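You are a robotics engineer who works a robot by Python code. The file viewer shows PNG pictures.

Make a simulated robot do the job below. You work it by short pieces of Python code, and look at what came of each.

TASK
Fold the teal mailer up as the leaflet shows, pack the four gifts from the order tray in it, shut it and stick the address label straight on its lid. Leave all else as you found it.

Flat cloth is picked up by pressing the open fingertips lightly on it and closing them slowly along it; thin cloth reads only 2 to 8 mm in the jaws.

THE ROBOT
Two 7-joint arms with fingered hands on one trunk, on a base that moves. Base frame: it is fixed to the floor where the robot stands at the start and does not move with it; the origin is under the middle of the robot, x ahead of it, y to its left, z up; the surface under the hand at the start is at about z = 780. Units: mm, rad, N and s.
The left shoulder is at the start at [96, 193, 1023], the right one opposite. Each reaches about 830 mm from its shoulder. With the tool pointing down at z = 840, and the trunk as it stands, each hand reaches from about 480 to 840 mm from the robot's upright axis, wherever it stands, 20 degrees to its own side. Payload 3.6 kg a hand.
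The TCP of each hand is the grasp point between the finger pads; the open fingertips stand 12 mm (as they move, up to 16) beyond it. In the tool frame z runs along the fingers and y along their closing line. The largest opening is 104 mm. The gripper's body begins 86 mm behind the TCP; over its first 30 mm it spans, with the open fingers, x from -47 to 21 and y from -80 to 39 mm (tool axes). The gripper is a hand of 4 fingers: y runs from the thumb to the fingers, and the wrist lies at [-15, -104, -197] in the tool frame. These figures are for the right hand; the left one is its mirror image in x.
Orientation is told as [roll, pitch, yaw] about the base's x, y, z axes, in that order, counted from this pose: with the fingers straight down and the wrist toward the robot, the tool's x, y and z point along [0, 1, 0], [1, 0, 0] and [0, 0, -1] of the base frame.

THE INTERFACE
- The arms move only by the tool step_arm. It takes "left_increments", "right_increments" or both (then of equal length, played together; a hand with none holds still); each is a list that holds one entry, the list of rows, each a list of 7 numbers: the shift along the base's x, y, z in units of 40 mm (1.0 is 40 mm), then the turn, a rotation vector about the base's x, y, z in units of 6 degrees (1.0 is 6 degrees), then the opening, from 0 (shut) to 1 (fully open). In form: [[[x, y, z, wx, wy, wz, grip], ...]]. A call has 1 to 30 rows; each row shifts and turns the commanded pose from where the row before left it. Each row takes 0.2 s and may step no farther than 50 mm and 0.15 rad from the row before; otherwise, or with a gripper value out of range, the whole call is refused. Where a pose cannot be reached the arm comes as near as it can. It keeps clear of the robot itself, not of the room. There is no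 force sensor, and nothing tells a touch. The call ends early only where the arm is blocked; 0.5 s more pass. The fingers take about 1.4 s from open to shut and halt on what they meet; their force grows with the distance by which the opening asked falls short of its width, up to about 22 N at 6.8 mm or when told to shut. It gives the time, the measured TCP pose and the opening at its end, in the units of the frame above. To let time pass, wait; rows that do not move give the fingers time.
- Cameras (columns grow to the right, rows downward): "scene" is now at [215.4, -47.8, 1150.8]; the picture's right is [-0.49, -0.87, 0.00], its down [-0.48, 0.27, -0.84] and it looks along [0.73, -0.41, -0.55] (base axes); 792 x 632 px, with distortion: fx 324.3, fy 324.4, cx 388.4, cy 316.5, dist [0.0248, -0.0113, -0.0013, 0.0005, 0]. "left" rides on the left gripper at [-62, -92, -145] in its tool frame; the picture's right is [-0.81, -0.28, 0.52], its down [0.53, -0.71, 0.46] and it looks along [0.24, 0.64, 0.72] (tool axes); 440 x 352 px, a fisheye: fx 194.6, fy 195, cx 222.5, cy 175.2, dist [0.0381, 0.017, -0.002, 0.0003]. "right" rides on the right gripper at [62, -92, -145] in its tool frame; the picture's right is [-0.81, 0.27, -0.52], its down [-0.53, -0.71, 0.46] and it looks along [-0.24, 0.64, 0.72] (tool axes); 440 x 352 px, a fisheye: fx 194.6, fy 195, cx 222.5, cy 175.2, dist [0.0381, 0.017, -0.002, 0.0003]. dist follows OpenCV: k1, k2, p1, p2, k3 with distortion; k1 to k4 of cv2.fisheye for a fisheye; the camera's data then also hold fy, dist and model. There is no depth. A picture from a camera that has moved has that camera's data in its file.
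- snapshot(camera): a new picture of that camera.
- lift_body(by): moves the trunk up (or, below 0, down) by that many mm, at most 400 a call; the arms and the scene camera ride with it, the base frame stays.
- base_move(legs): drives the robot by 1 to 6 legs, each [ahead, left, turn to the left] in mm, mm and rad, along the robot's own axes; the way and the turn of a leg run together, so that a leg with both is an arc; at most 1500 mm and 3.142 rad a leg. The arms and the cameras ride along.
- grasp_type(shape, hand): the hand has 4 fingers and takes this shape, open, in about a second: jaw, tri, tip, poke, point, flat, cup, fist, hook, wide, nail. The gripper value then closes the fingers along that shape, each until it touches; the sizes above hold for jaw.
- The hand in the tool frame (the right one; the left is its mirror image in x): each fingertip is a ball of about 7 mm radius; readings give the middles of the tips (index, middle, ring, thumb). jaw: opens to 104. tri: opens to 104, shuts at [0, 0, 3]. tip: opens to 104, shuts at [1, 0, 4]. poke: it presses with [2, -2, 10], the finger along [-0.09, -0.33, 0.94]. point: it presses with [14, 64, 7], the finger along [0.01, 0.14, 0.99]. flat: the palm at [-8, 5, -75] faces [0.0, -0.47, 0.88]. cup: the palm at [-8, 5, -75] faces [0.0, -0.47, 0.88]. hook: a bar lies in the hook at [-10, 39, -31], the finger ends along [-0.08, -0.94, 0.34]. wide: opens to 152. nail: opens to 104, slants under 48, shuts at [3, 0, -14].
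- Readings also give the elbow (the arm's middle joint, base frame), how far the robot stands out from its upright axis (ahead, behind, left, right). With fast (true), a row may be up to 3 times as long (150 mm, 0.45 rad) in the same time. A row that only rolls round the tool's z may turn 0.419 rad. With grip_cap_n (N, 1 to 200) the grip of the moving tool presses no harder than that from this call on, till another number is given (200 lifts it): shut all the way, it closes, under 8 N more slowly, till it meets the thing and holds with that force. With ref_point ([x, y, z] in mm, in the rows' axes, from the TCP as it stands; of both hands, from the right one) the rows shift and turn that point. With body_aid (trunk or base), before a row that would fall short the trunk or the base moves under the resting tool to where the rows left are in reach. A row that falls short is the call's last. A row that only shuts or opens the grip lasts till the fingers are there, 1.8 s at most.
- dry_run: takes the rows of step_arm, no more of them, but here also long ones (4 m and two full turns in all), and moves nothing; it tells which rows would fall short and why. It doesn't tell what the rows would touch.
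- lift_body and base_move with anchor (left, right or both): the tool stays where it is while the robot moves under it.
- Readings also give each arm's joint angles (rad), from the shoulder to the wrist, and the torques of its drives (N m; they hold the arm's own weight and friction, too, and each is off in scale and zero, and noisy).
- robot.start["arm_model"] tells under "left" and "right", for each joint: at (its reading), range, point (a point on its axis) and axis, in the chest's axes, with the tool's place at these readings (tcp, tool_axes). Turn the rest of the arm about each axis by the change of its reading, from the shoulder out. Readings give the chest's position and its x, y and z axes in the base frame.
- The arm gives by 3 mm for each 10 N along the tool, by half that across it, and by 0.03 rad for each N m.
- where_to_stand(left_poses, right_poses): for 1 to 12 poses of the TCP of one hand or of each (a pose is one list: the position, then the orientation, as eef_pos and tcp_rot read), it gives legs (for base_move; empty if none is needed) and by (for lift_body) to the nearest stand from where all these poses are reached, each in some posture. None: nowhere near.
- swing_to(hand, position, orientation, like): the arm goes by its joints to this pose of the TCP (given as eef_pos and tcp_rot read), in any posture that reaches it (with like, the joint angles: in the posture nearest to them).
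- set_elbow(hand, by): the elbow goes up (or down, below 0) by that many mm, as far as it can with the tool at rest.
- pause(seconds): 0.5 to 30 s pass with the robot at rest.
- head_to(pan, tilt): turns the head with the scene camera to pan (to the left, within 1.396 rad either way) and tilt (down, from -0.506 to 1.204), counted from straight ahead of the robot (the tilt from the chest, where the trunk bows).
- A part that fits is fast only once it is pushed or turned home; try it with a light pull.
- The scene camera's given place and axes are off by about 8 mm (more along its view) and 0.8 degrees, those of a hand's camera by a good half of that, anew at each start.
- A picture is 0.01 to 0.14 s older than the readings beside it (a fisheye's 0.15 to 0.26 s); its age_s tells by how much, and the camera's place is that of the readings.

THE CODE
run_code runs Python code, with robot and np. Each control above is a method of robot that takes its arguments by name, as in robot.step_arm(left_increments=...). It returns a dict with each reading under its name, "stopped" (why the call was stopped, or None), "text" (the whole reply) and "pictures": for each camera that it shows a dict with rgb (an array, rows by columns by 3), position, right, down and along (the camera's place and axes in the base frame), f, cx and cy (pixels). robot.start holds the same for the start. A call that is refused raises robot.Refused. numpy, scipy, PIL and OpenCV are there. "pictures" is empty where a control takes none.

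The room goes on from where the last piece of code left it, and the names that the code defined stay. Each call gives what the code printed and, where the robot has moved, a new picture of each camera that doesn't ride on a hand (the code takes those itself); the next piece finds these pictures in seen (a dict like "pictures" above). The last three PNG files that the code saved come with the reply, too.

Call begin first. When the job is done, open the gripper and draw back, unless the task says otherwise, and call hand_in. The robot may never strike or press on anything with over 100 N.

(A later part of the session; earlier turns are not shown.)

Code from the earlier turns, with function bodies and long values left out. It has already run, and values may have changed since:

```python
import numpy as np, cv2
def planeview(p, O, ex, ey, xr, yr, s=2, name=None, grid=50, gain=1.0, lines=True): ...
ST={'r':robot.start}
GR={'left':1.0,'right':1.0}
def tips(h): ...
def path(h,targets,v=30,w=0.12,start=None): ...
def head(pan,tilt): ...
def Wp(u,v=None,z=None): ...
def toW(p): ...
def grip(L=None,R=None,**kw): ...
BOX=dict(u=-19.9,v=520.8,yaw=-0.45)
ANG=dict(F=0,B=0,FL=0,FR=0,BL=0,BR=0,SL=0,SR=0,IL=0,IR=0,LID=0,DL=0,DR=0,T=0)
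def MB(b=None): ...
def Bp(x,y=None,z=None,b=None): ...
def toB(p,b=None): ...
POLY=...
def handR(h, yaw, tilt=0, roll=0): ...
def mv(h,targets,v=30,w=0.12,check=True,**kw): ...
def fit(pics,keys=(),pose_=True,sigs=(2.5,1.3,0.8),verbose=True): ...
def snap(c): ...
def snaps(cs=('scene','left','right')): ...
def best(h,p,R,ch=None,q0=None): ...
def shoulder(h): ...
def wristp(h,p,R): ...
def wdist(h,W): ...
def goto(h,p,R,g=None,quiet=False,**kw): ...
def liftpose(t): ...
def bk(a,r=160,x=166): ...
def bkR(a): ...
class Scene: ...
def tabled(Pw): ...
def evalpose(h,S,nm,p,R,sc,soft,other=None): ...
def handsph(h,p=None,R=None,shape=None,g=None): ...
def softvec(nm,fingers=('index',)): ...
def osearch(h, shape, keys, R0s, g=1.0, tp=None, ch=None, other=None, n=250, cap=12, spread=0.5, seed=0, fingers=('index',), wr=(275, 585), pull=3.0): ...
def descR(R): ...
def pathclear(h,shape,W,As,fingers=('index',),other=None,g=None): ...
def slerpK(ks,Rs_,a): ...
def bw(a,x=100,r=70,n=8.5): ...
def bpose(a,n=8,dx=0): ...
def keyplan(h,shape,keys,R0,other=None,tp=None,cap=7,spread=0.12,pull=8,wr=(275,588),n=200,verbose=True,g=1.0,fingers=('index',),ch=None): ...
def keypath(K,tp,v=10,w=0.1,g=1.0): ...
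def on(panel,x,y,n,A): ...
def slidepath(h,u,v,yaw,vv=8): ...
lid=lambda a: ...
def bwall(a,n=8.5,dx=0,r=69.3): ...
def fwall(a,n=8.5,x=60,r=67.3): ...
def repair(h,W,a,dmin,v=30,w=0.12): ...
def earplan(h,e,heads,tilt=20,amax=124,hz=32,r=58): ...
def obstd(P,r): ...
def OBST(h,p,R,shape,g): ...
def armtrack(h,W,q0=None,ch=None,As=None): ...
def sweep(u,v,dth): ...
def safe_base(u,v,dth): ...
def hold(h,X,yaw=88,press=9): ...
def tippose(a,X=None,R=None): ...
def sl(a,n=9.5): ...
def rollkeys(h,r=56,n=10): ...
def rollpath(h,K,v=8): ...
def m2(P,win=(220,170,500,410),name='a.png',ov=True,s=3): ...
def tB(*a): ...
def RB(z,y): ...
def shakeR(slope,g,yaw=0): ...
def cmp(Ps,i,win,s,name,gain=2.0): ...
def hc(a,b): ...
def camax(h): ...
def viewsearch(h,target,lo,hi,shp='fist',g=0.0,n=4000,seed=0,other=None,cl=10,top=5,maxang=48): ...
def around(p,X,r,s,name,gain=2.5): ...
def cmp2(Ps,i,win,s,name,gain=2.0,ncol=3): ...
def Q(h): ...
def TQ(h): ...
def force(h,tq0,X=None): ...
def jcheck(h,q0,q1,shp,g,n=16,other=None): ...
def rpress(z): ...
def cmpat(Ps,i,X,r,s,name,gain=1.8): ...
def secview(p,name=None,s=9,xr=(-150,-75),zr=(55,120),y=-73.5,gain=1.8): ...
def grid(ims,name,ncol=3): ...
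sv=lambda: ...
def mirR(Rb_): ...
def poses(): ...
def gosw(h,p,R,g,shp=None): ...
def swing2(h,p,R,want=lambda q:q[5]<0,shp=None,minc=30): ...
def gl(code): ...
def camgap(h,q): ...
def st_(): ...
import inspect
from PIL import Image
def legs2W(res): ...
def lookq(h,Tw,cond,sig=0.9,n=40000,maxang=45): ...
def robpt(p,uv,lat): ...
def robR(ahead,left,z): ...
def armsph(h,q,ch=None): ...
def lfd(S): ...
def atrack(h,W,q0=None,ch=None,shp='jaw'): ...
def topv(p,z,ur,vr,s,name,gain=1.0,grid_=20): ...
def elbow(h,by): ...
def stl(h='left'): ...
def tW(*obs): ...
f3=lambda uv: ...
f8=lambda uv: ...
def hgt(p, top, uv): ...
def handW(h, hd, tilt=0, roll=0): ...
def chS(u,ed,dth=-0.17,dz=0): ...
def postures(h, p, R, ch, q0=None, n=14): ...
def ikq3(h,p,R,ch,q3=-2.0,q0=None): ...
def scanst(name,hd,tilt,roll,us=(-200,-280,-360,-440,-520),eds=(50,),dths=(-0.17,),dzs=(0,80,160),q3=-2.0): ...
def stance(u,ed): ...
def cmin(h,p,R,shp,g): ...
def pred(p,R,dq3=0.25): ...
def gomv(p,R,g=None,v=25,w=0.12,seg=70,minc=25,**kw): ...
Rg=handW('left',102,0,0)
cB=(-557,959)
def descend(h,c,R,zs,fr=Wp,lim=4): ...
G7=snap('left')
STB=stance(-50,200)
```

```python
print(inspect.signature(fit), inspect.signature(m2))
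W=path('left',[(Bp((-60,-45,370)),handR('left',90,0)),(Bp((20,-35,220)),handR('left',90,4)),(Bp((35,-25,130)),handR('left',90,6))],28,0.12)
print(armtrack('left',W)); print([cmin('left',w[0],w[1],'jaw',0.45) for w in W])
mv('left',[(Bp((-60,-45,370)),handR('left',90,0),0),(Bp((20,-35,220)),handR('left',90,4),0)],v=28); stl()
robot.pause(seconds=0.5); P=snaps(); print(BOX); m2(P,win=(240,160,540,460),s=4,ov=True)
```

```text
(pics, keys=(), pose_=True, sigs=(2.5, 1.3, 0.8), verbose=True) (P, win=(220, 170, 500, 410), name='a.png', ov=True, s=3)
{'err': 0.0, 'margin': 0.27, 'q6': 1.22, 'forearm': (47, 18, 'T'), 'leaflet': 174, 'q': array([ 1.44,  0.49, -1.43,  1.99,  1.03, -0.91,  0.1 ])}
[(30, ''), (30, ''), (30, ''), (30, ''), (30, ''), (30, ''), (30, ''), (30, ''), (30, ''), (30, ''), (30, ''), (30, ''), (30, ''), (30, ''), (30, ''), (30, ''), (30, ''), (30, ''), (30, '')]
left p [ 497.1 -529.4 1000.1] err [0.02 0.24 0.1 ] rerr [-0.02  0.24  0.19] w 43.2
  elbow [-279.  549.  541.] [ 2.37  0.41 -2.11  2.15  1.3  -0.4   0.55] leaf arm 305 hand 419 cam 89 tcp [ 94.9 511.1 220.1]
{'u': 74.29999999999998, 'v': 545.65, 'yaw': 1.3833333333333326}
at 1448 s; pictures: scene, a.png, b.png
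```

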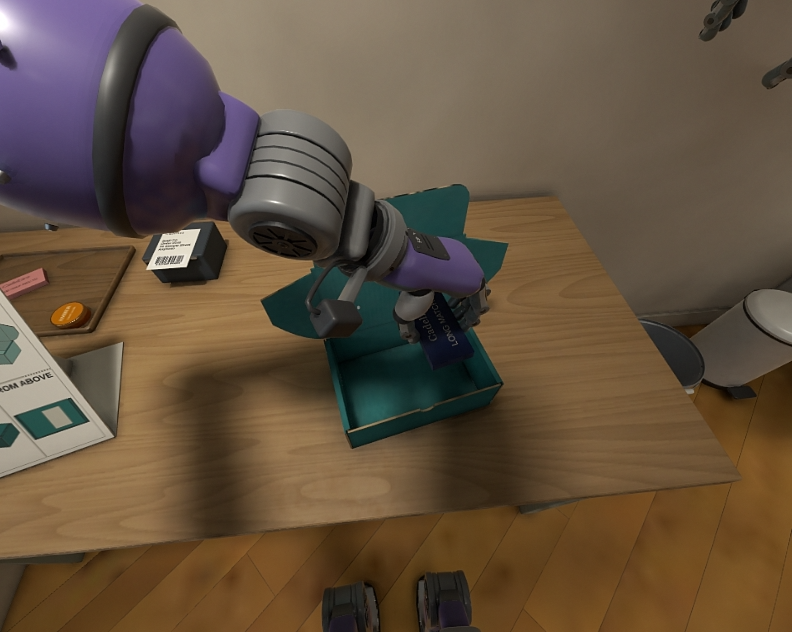

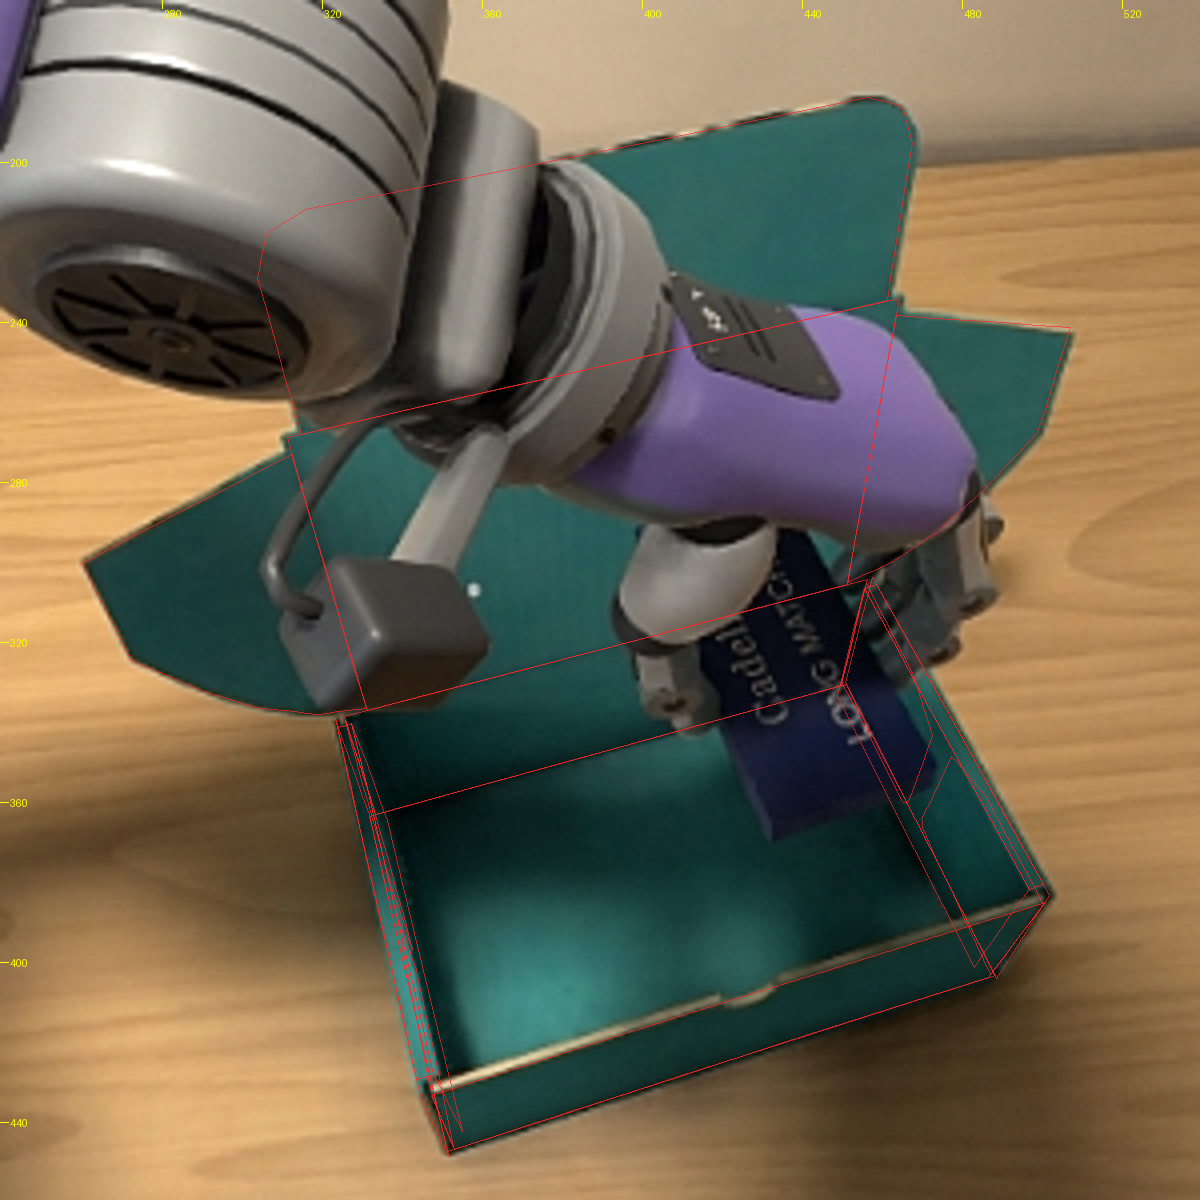

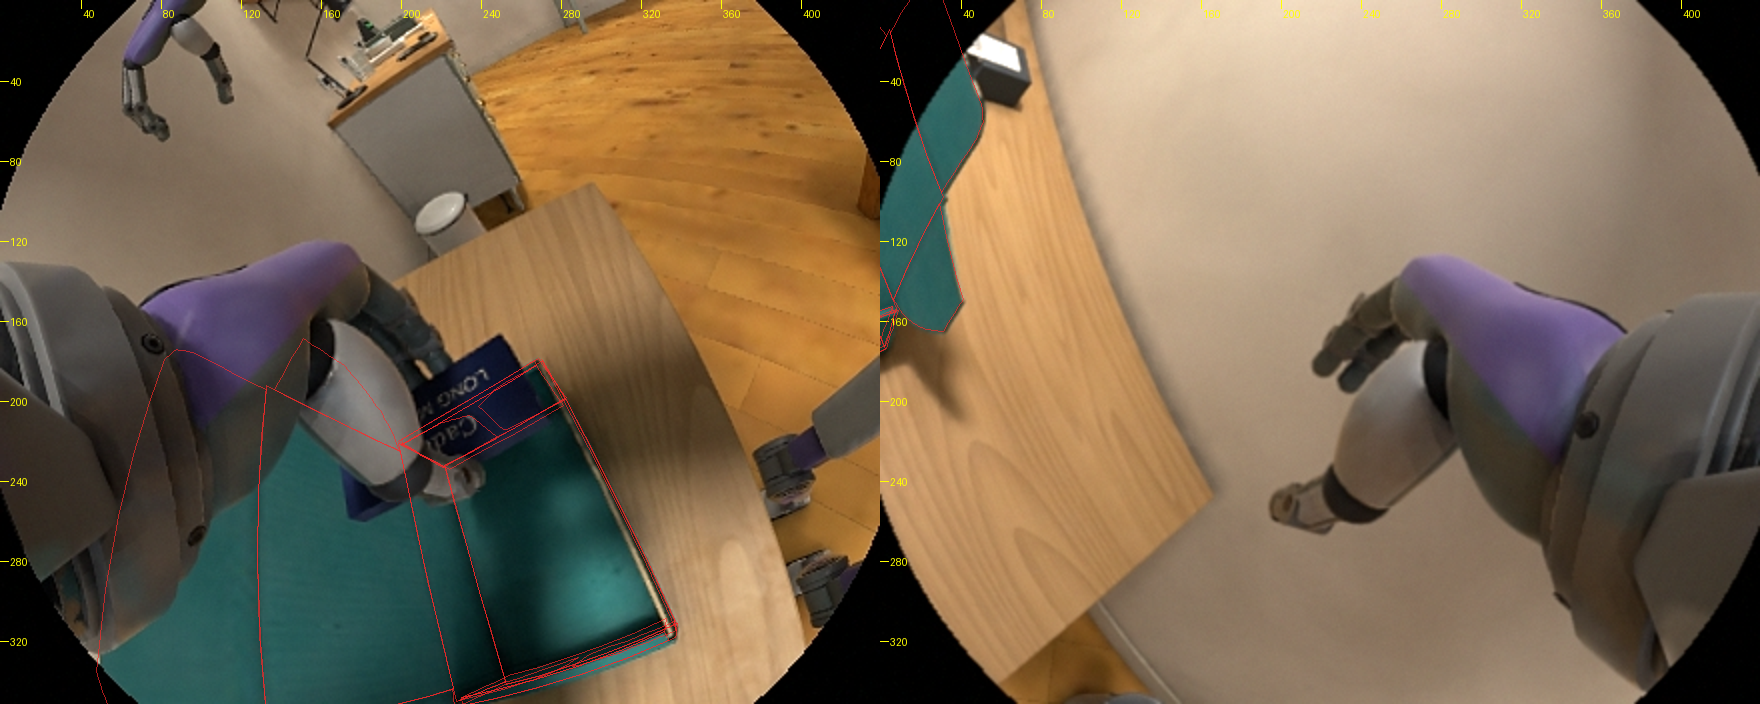

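```python
def armbox(h,q,A=None):
    S=armsph(h,q); d=Scene(A or ANG).dist(toB(S[:,:3]))-S[:,3:]; j=np.unravel_index(np.argmin(d),d.shape); return round(float(d[j])),list(POLY)[j[1]]
for X,R in [((50,-10,100),handR('left',88,6)),((58,-8,15),handR('left',88,8)),((58,-8,15),handR('left',88,8,-4)),((58,-8,15),handR('left',84,8))]:
    print(X,cmin('left',Bp(X),R,'jaw',0.55),[(q3,armbox('left',ikq3('left',Bp(X),R,None,q3,Q('left')))) for q3 in (-2.1,-1.7,-1.3,-0.9)])
```

```text
(50, -10, 100) (22, 'PR') [(-2.1, (34, 'T')), (-1.7, (34, 'T')), (-1.3, (34, 'T')), (-0.9, (34, 'T'))]
(58, -8, 15) (-3, 'IR') [(-2.1, (18, 'DL')), (-1.7, (22, 'DL')), (-1.3, (26, 'LID')), (-0.9, (26, 'LID'))]
(58, -8, 15) (-3, 'IR') [(-2.1, (25, 'DL')), (-1.7, (30, 'DL')), (-1.3, (38, 'LID')), (-0.9, (38, 'LID'))]
(58, -8, 15) (-2, 'IR') [(-2.1, (23, 'DL')), (-1.7, (28, 'DL')), (-1.3, (35, 'LID')), (-0.9, (35, 'LID'))]
at 1448 s; pictures: none, as the robot has not moved
```

```python
Rp=handR('left',89,2)
print([cmin('left',Bp((40,-9,z)),Rp,'jaw',0.55) for z in (150,100,70,40,15)])
mv('left',[(Bp((38,-12,130)),Rp,0),(Bp((38,-10,60)),Rp,0)],v=20); print(armbox('left',Q('left')))
mv('left',[(Bp((39,-9,28)),Rp,0)],v=10); print(armbox('left',Q('left')))
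descend('left',(39,-9),Rp,[24,21,18,16,14],fr=lambda x,y,z:Bp((x,y,z)),lim=1.5)
robot.pause(seconds=0.5); P=snaps(); m2(P,win=(240,160,540,460),s=4,ov=False)
```

```text
[(30, ''), (27, 'PR'), (16, 'PR'), (11, 'IR'), (11, 'IR')]
left p [ 517.5 -550.8  839. ] err [-0.76  1.21 -1.  ] rerr [-0.01  0.    0.13] w 43.2
(29, 'T')
left p [ 519.9 -551.7  807.9] err [ 0.85  1.48 -0.1 ] rerr [-0.01  0.    0.13] w 43.6
(25, 'LID')
24 [112.7 536.6  23.2] [-0.2 -0.3  0.2] [0. 0. 0. 0.]
21 [112.7 538.   20.5] [-1.  -0.7  1.3] [0. 0. 0. 0.]
18 [112.8 537.6  16.6] [-0.8 -0.6  1. ] [0. 0. 0. 0.]
16 [112.9 539.   15.3] [-1.5 -1.1  0.6] [1.1 0.  0.5 0. ]
14 [113.1 539.   15.1] [ 0.9 -0.5 -5.5] [1.1 1.1 1.4 0. ]
at 1455 s; pictures: scene, a.png, b.png
```

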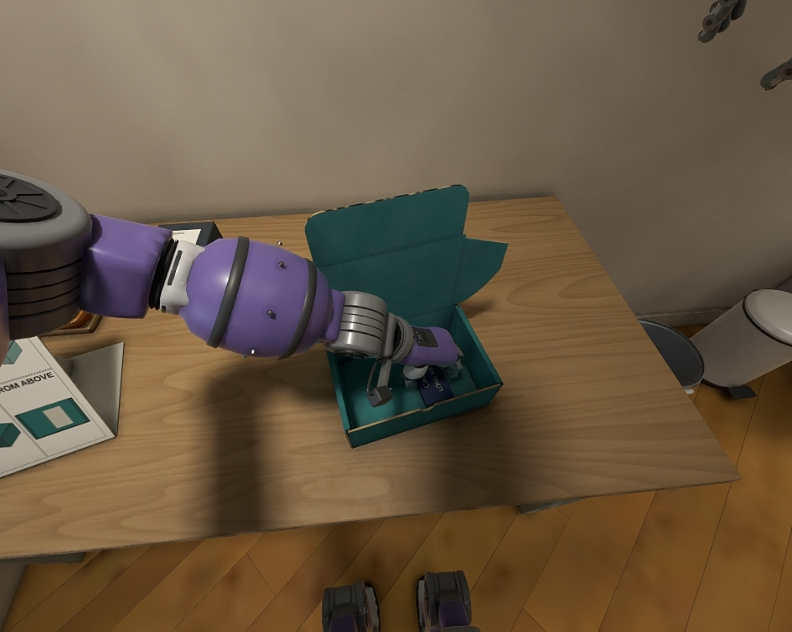

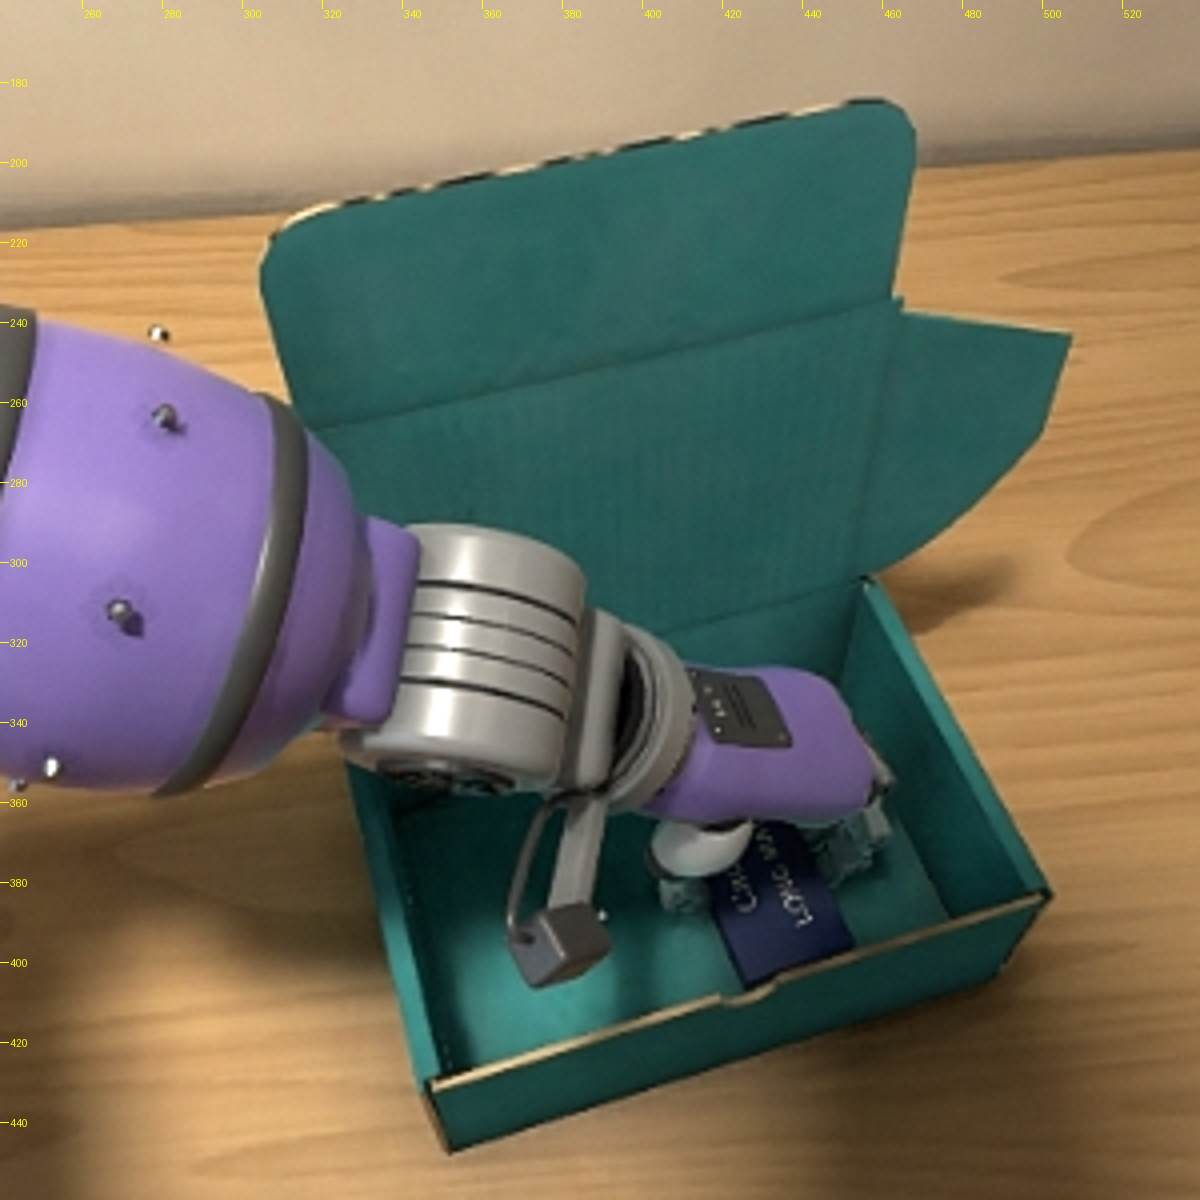

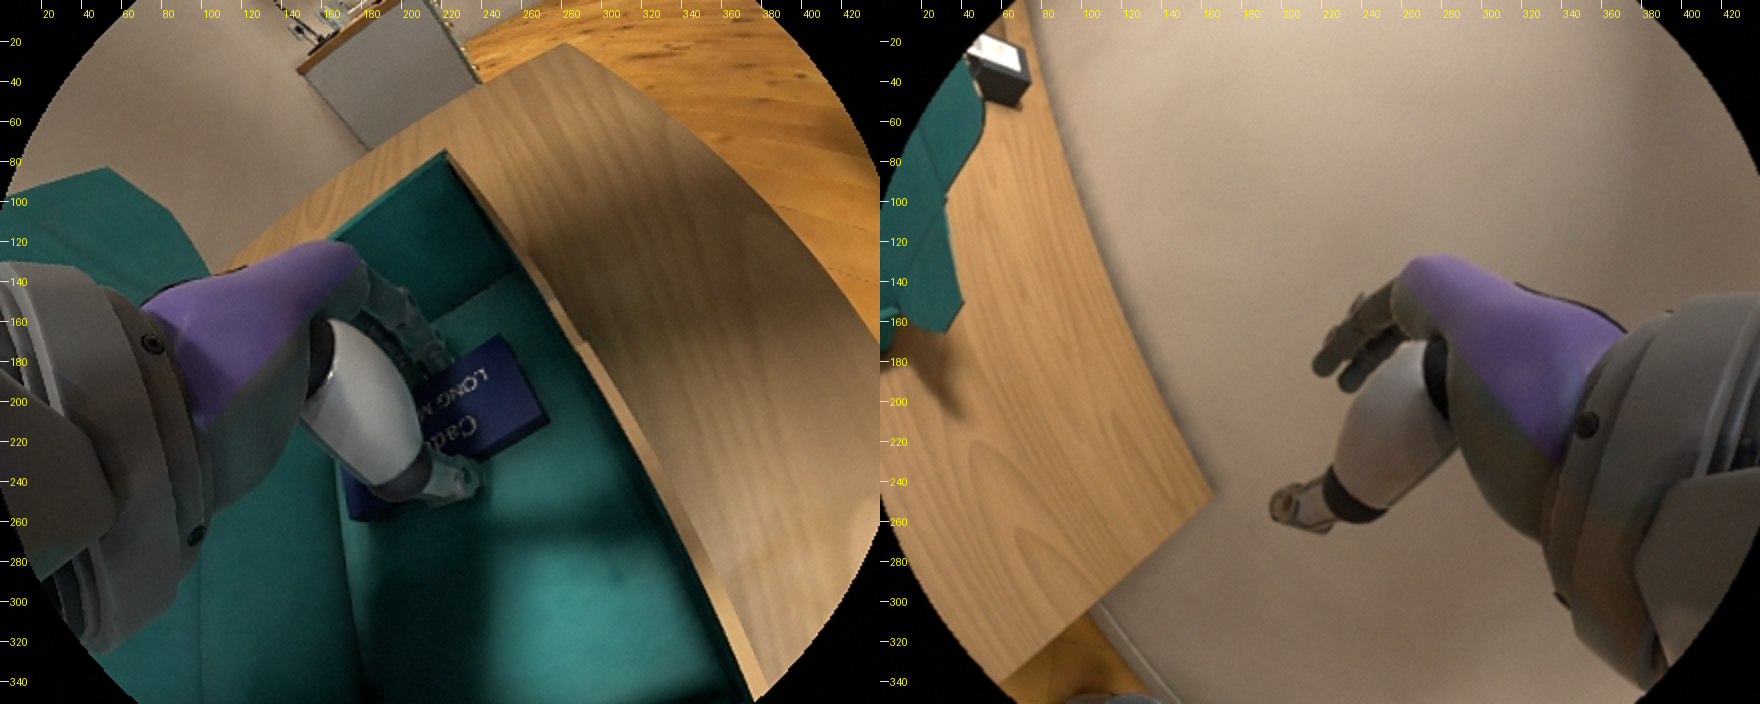

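```python
mv('left',[(Bp((39,-9,16)),Rp,0)],v=8,check=False,quiet=True)
grip(L=0.56)
mv('left',[(Bp((38,-10,60)),Rp,0.56),(Bp((30,-25,150)),Rp,0.56)],v=18)
def to_tray():
    mv('left',[(Bp((0,-40,230)),handR('left',88,0),GR['left']),(Bp((-70,-45,375)),handR('left',85,0),GR['left'])],v=30,quiet=True)
    W=path('left',[(Wp(-130,670,385),handW('left',75,0))],30,0.12); assert min(cmin('left',w[0],w[1],'jaw',GR['left'])[0] for w in W)>=30
    mv('left',[(Wp(-130,670,385),handW('left',75,0),GR['left'])],v=30,quiet=True)
    elbow('left',100)
    safe_base(*stance(-560,130),-0.17); safe_base(*stance(-560,58),-0.17); head(0,0.7); stl()
to_tray()
```

```text
left p [ 517.9 -552.1  796.1] err [-1.15  1.08  0.1 ] rerr [ 0.11 -0.02  0.24] w 58.8
left p [ 505.  -540.6  929.5] err [-0.02  0.74 -0.5 ] rerr [-0.01 -0.06  0.24] w 58.1
elbow None [-415.  435.  623.] [ 2.96  0.81 -2.5   1.76  2.6  -0.86 -0.75] leaf 317 cam 45
sweep {'left': (102, 112), 'right': (92, 359)}
base None [453.9, 147.6, -0.396]
sweep {'left': (372, 156), 'right': (137, 345)}
base None [527.3, 133.2, -0.382]
  elbow [-926.  663.  621.] [ 2.95  0.81 -2.5   1.76  2.59 -0.86 -0.75] leaf arm 217 hand 211 cam 45 tcp [-642.7  901.8  384.7]
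at 1473 s; pictures: scene
```

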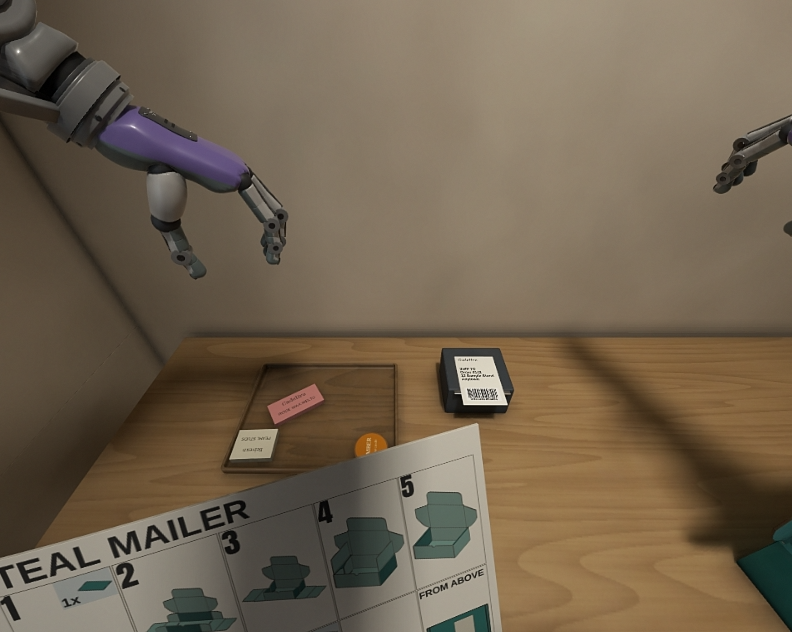

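```python
Rg=handW('left',-23,0,0); cP=(-649,985)
print(pred(Wp(*cP,16),Rg))
gomv(Wp(-650,960,300),handW('left',20,0),0.66)
gomv(Wp(*cP,150),Rg,0.66)
gomv(Wp(*cP,55),Rg,0.66)
robot.pause(seconds=0.5); G8=snap('left'); S8=snap('scene')
topv(G8,20,(-780,-460),(800,1060),4,'b.png',1.3)
print([toW(t).round(1) for t in tips('left')])
```

```text
([(75, 0.06, 109), (69, 0.31, 111)], 124)
  elbow [-905.  695.  611.] [ 2.82  0.74 -2.53  1.94  1.47 -0.65  1.  ] leaf arm 212 hand 202 cam 98 tcp [-649.2  960.2  301.4]
  elbow [-857.  776.  484.] [ 2.18  0.62 -2.17  1.78  0.96 -1.22  1.94] leaf arm 121 hand 135 cam 111 tcp [-648.2  984.2  150.3]
  elbow [-837.  783.  417.] [ 1.93  0.57 -2.15  1.62  0.78 -1.15  2.02] leaf arm 76 hand 117 cam 111 tcp [-647.9  985.6   55. ]
[array([-658. , 1024.2,   51.5]), array([-673.9, 1019.2,   50.9]), array([-689.7, 1014.2,   55.6]), array([-631.4,  946.9,   52.4])]
at 1481 s; pictures: scene, b.png
```

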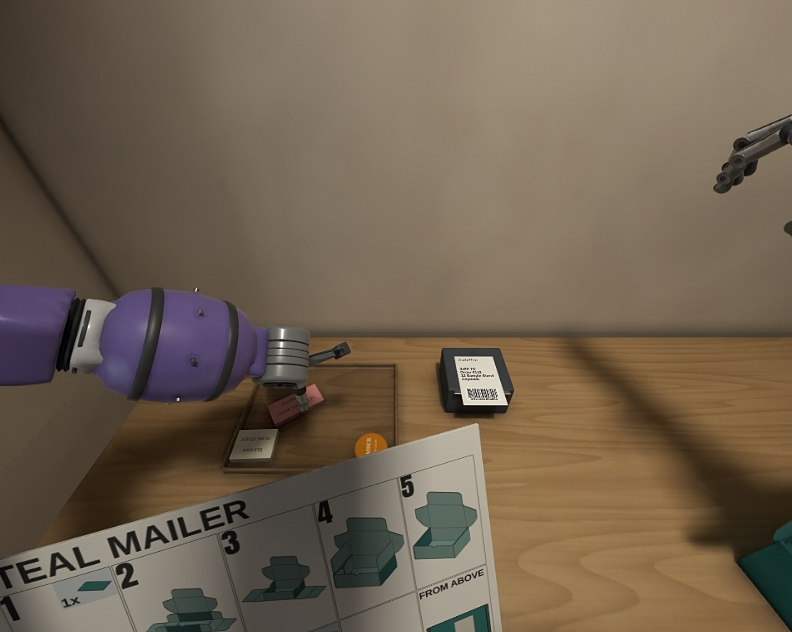

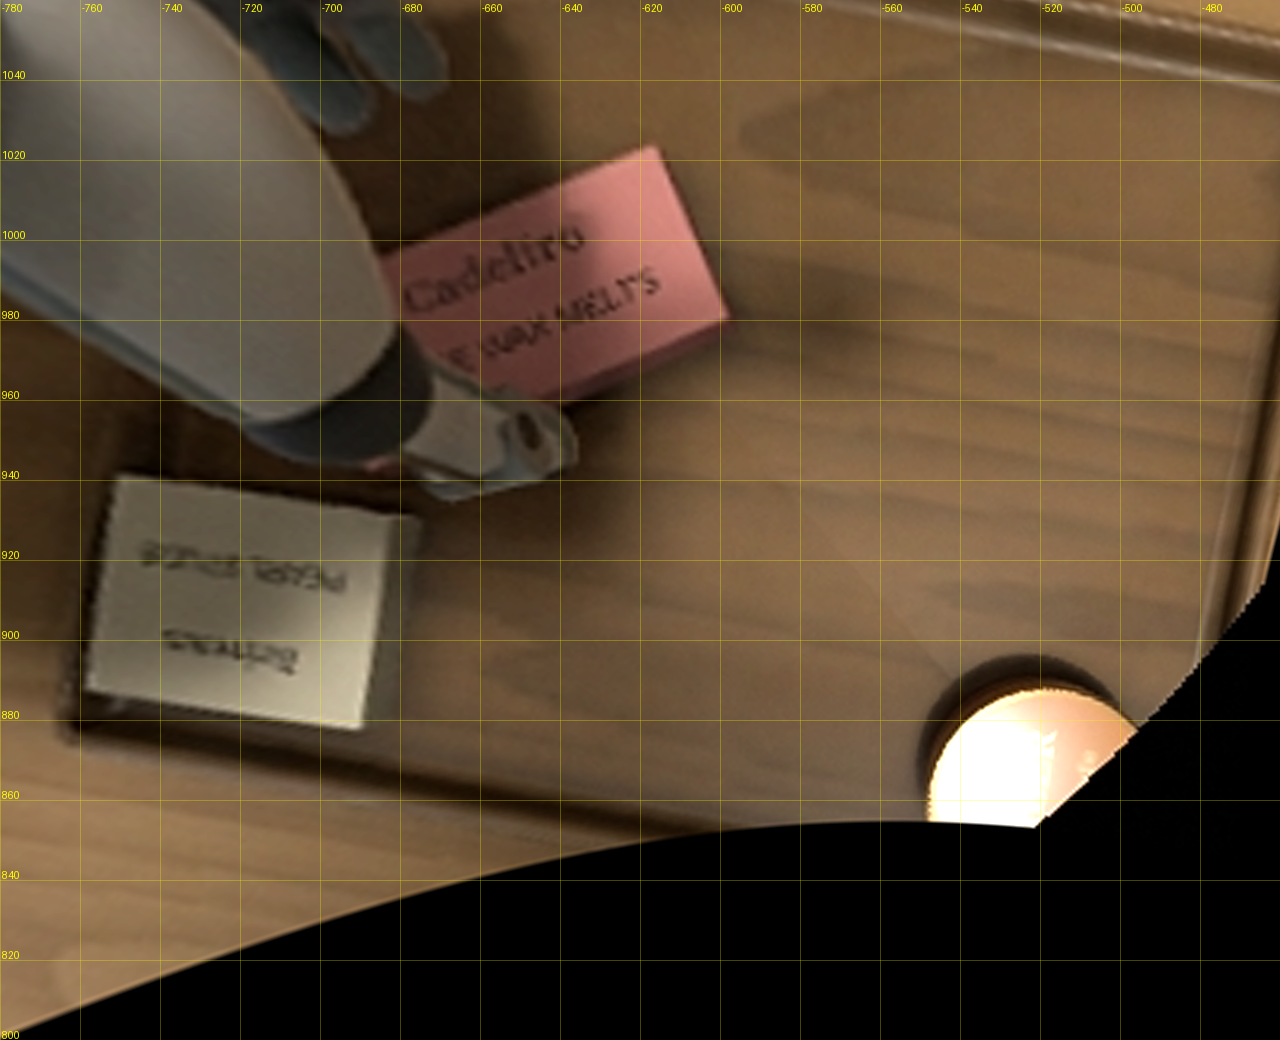

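```python
gomv(Wp(*cP,30),Rg,0.66,v=10)
descend('left',cP,Rg,[25,22,20,18,16.5,15],lim=1.6)
```

```text
elbow [-833.  784.  400.] [ 1.87  0.55 -2.15  1.57  0.74 -1.13  2.04] leaf arm 68 hand 120 cam 111 tcp [-648.3  985.    29.1]
25 [-649.2  984.7   25.8] [ 0.8  1.1 -1.2] [0. 0. 0. 0.]
22 [-648.9  985.7   22.1] [0.4 0.3 0.2] [0. 0. 0. 0.]
20 [-649.2  983.    20.3] [ 0.5  0.5 -0.4] [0. 0. 0. 0.]
18 [-647.6  983.4   17.5] [-1.3 -1.2  2. ] [0. 0. 0. 0.]
at 1484 s; pictures: scene
```

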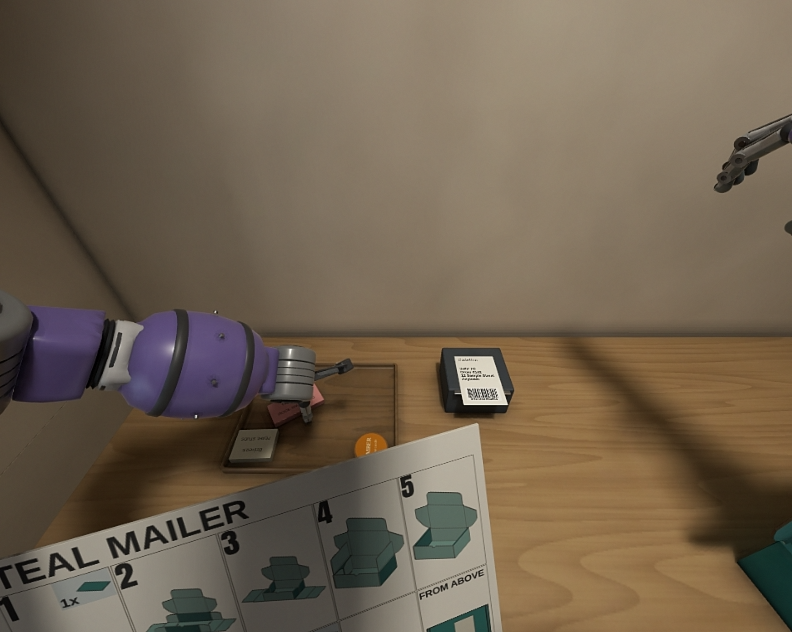

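```python
grip(L=0.0,grip_cap_n=10); print(ST['r']['left_width'],[toW(t).round(1) for t in tips('left')])
gomv(Wp(*cP,60),Rg,0.0,v=8); print(ST['r']['left_width'])
robot.pause(seconds=0.5); G9=snap('left')
Image.fromarray(G9['rgb']).resize((1320,1056),Image.LANCZOS).save('a.png')
```

```text
left p [1116.2   97.8  798.7] err [-1.33  0.29  0.7 ] rerr [0.06 0.01 0.15] w 44.3
44.3 [array([-654.8, 1012.8,   14.7]), array([-669.2, 1005.4,   14.6]), array([-684.8,  999.2,   18.8]), array([-636. ,  955.4,   15.5])]
  elbow [-844.  783.  418.] [ 1.94  0.58 -2.14  1.64  0.78 -1.17  2.01] leaf arm 79 hand 116 cam 111 tcp [-648.7  984.2   61.7]
41.6
at 1488 s; pictures: scene, a.png
```

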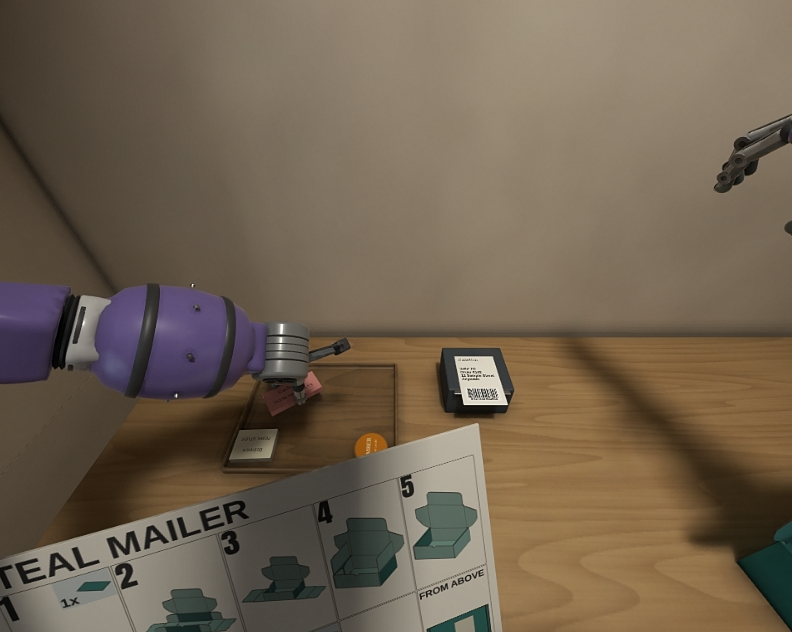

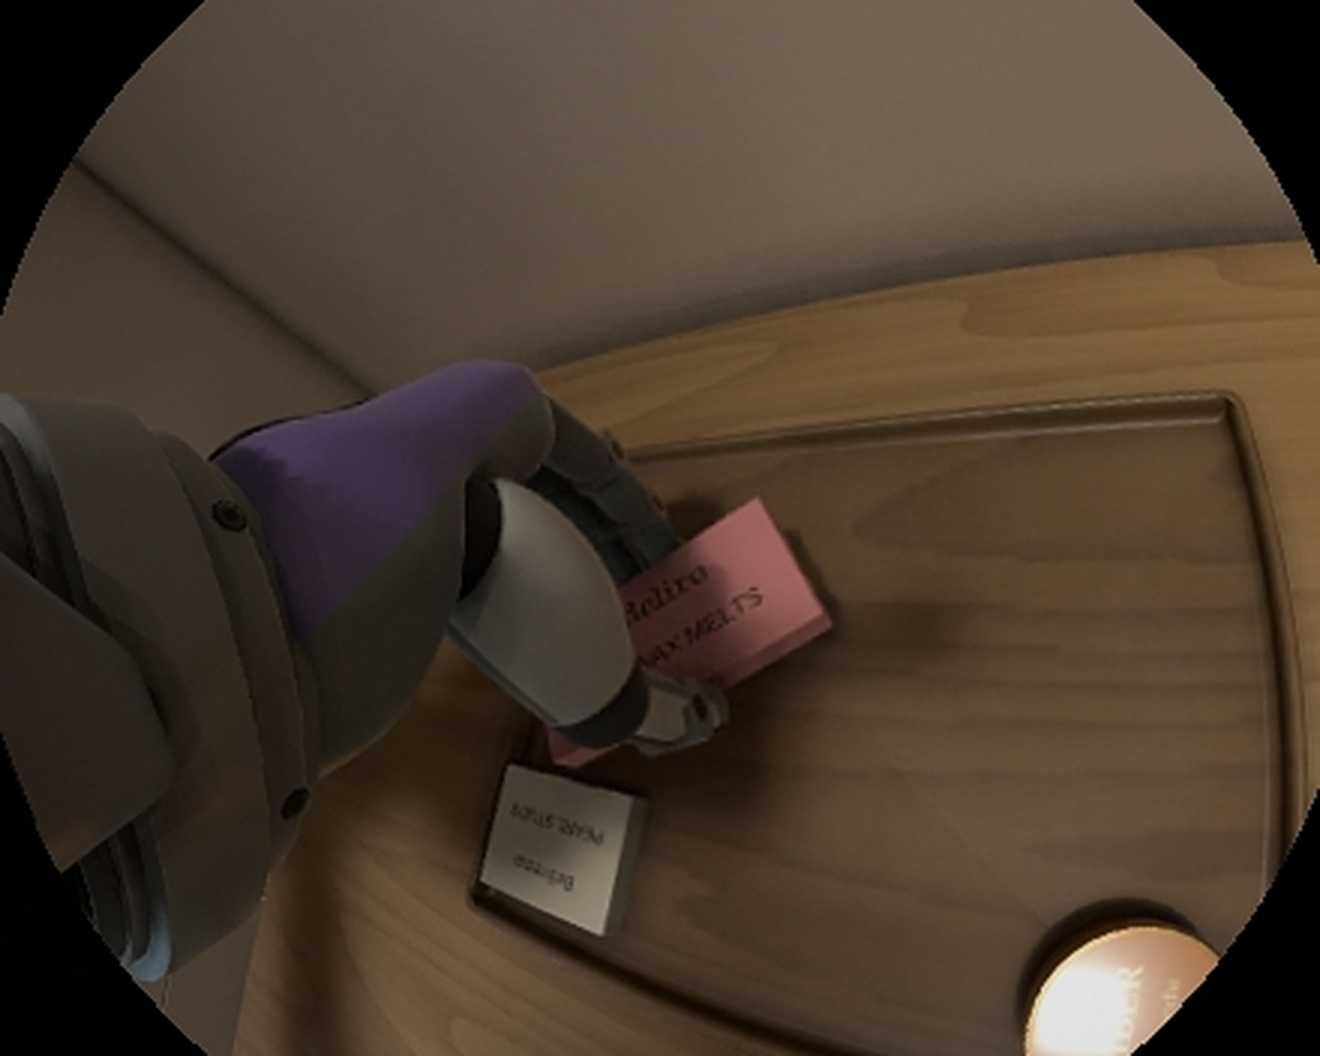

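```python
def to_box():
    gomv(Wp(-600,900,380),handW('left',85,0),0.0,v=25); print(ST['r']['left_width'])
    safe_base(*stance(-540,130),-0.17); safe_base(*STB,-0.17); head(-0.1,0.95); stl(); print(ST['r']['left_width'])
    mv('left',[(Bp((-60,-45,370)),handR('left',90,0),0),(Bp((-30,-35,220)),handR('left',90,0),0)],v=28); stl()
gomv(Wp(*cP,200),Rg,0.0,v=25)
gomv(Wp(-640,950,330),handW('left',30,0),0.0,v=25)
to_box()
robot.pause(seconds=0.5); P=snaps(); m2(P,win=(240,160,540,460),s=4,ov=True)
```

```text
elbow [-868.  766.  498.] [ 2.22  0.67 -2.06  1.81  1.03 -1.32  1.85] leaf arm 147 hand 162 cam 110 tcp [-649.1  984.7  199.6]
  elbow [-943.  704.  537.] [ 2.49  0.96 -1.97  1.93  1.47 -0.97  0.68] leaf arm 188 hand 225 cam 89 tcp [-640.3  949.4  330. ]
  elbow [-926.  724.  524.] [ 2.36  0.89 -1.68  1.7   2.15 -1.16 -0.55] leaf arm 180 hand 201 cam 34 tcp [-599.6  900.2  378.9]
41.5
sweep {'left': (369, 139), 'right': (132, 344)}
base None [442.3, 131.5, -0.382]
sweep {'left': (89, 106), 'right': (92, 368)}
base None [192.6, -305.6, -0.388]
  elbow [-421.  491.  526.] [ 2.36  0.89 -1.68  1.7   2.16 -1.16 -0.54] leaf arm 273 hand 330 cam 34 tcp [-94.6 665.4 379.7]
43.1
left p [ 506.2 -480.5 1000.1] err [-0.27  0.03  0.1 ] rerr [0.12 0.03 0.09] w 43.0
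  elbow [-332.  544.  509.] [ 2.24  0.57 -1.96  2.2   1.4  -0.62  0.35] leaf arm 265 hand 392 cam 84 tcp [ 45.2 509.7 220.1]
at 1506 s; pictures: scene, a.png, b.png
```

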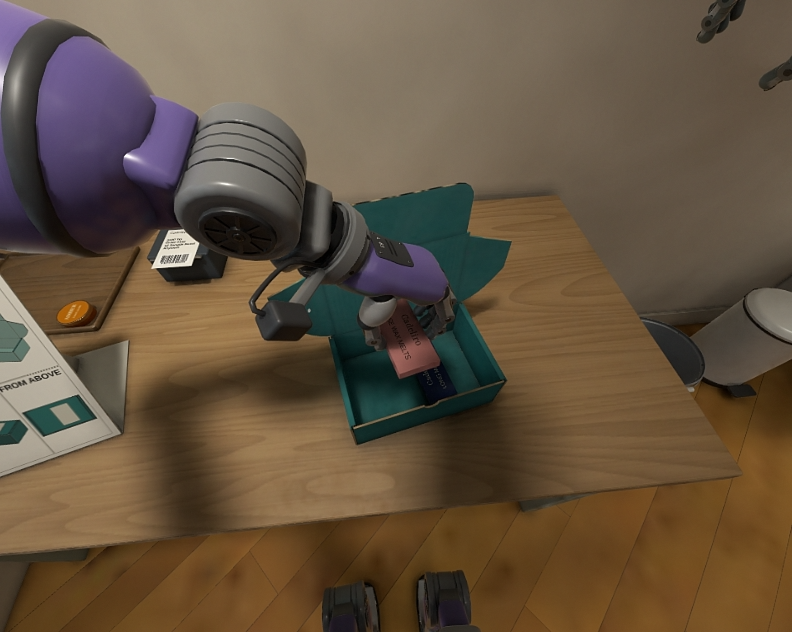

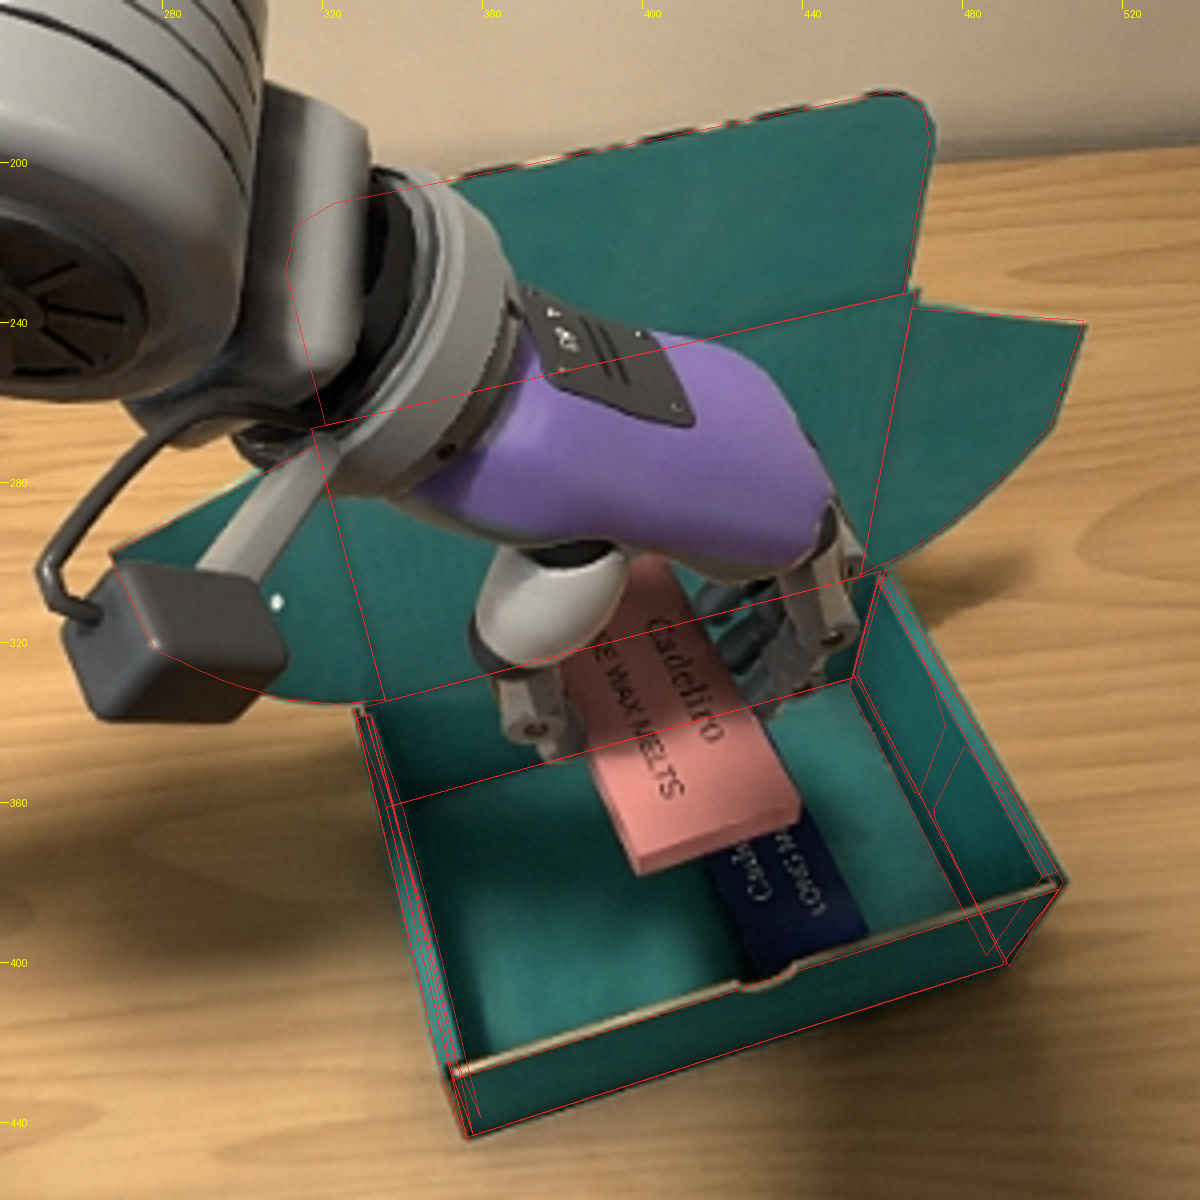

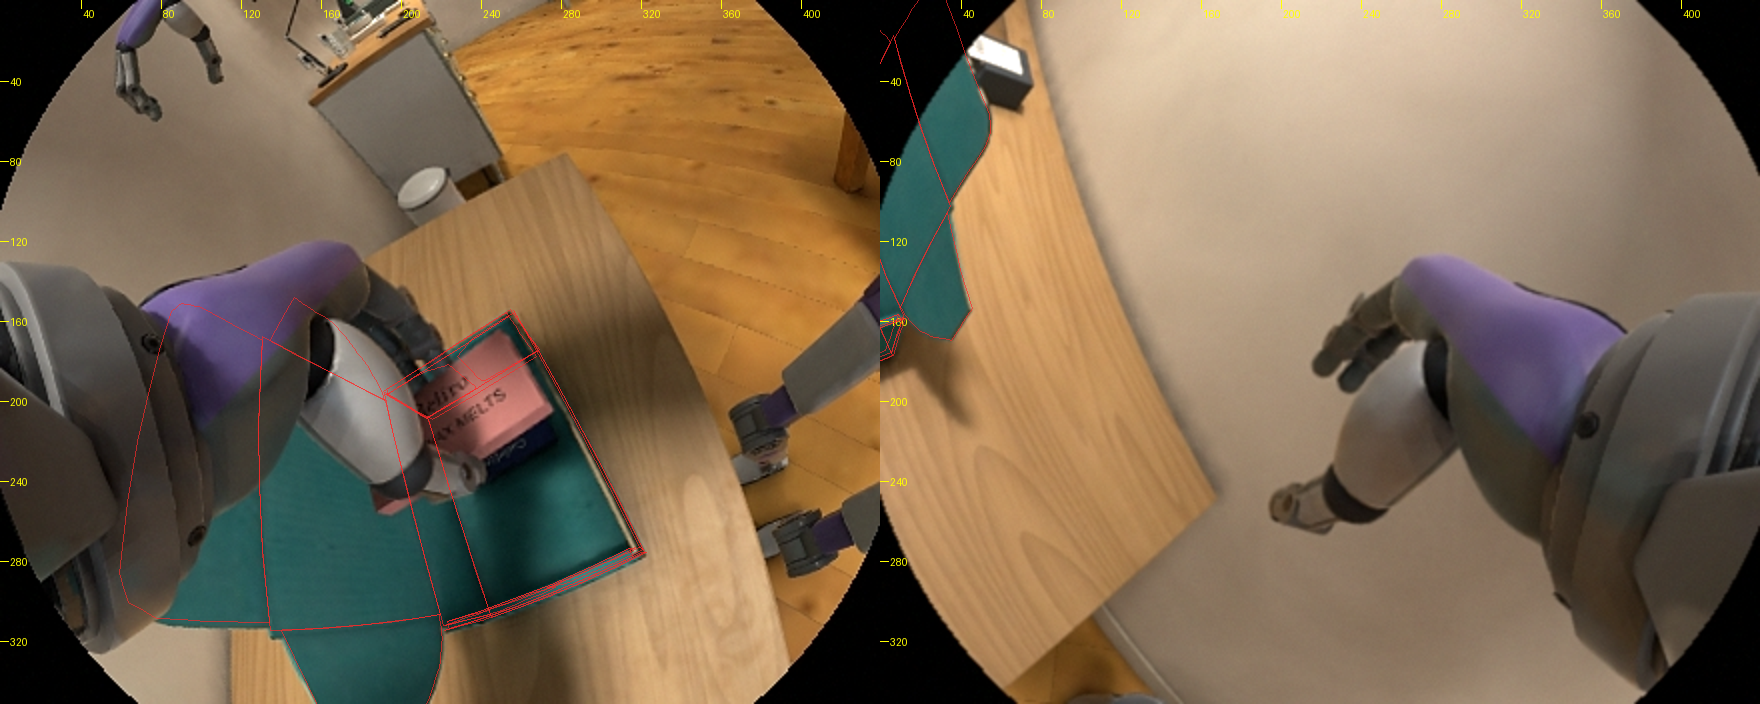

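```python
Rp=handR('left',89,0)
mv('left',[(Bp((-30,-12,130)),Rp,0),(Bp((-30,-10,50)),Rp,0)],v=20); print(armbox('left',Q('left')))
mv('left',[(Bp((-30,-9,24)),Rp,0)],v=8,quiet=True); mv('left',[(Bp((-30,-9,17.5)),Rp,0)],v=4); 
mv('left',[(Bp((5,-9,17.5)),Rp,0)],v=4); print(armbox('left',Q('left')))
robot.pause(seconds=0.5); P=snaps(); m2(P,win=(320,260,520,460),s=5,ov=False)
planeview(P[1],Bp((0,0,15)),MB()[:,0],MB()[:,1],(-130,130),(-90,90),4,'c.png',20,1.6)
```

```text
left p [ 531.5 -485.6  829.3] err [ 0.48 -0.38 -0.7 ] rerr [ 0.07 -0.25 -0.16] w 42.6
(32, 'DL')
left p [ 533.  -485.7  798.4] err [ 1.   -0.29  0.9 ] rerr [ 0.06 -0.3  -0.05] w 42.6
left p [ 525.4 -519.1  798. ] err [-0.03  0.69  0.5 ] rerr [ 0.06 -0.3  -0.05] w 42.6
(25, 'LID')
at 1513 s; pictures: scene, a.png, b.png, c.png
```

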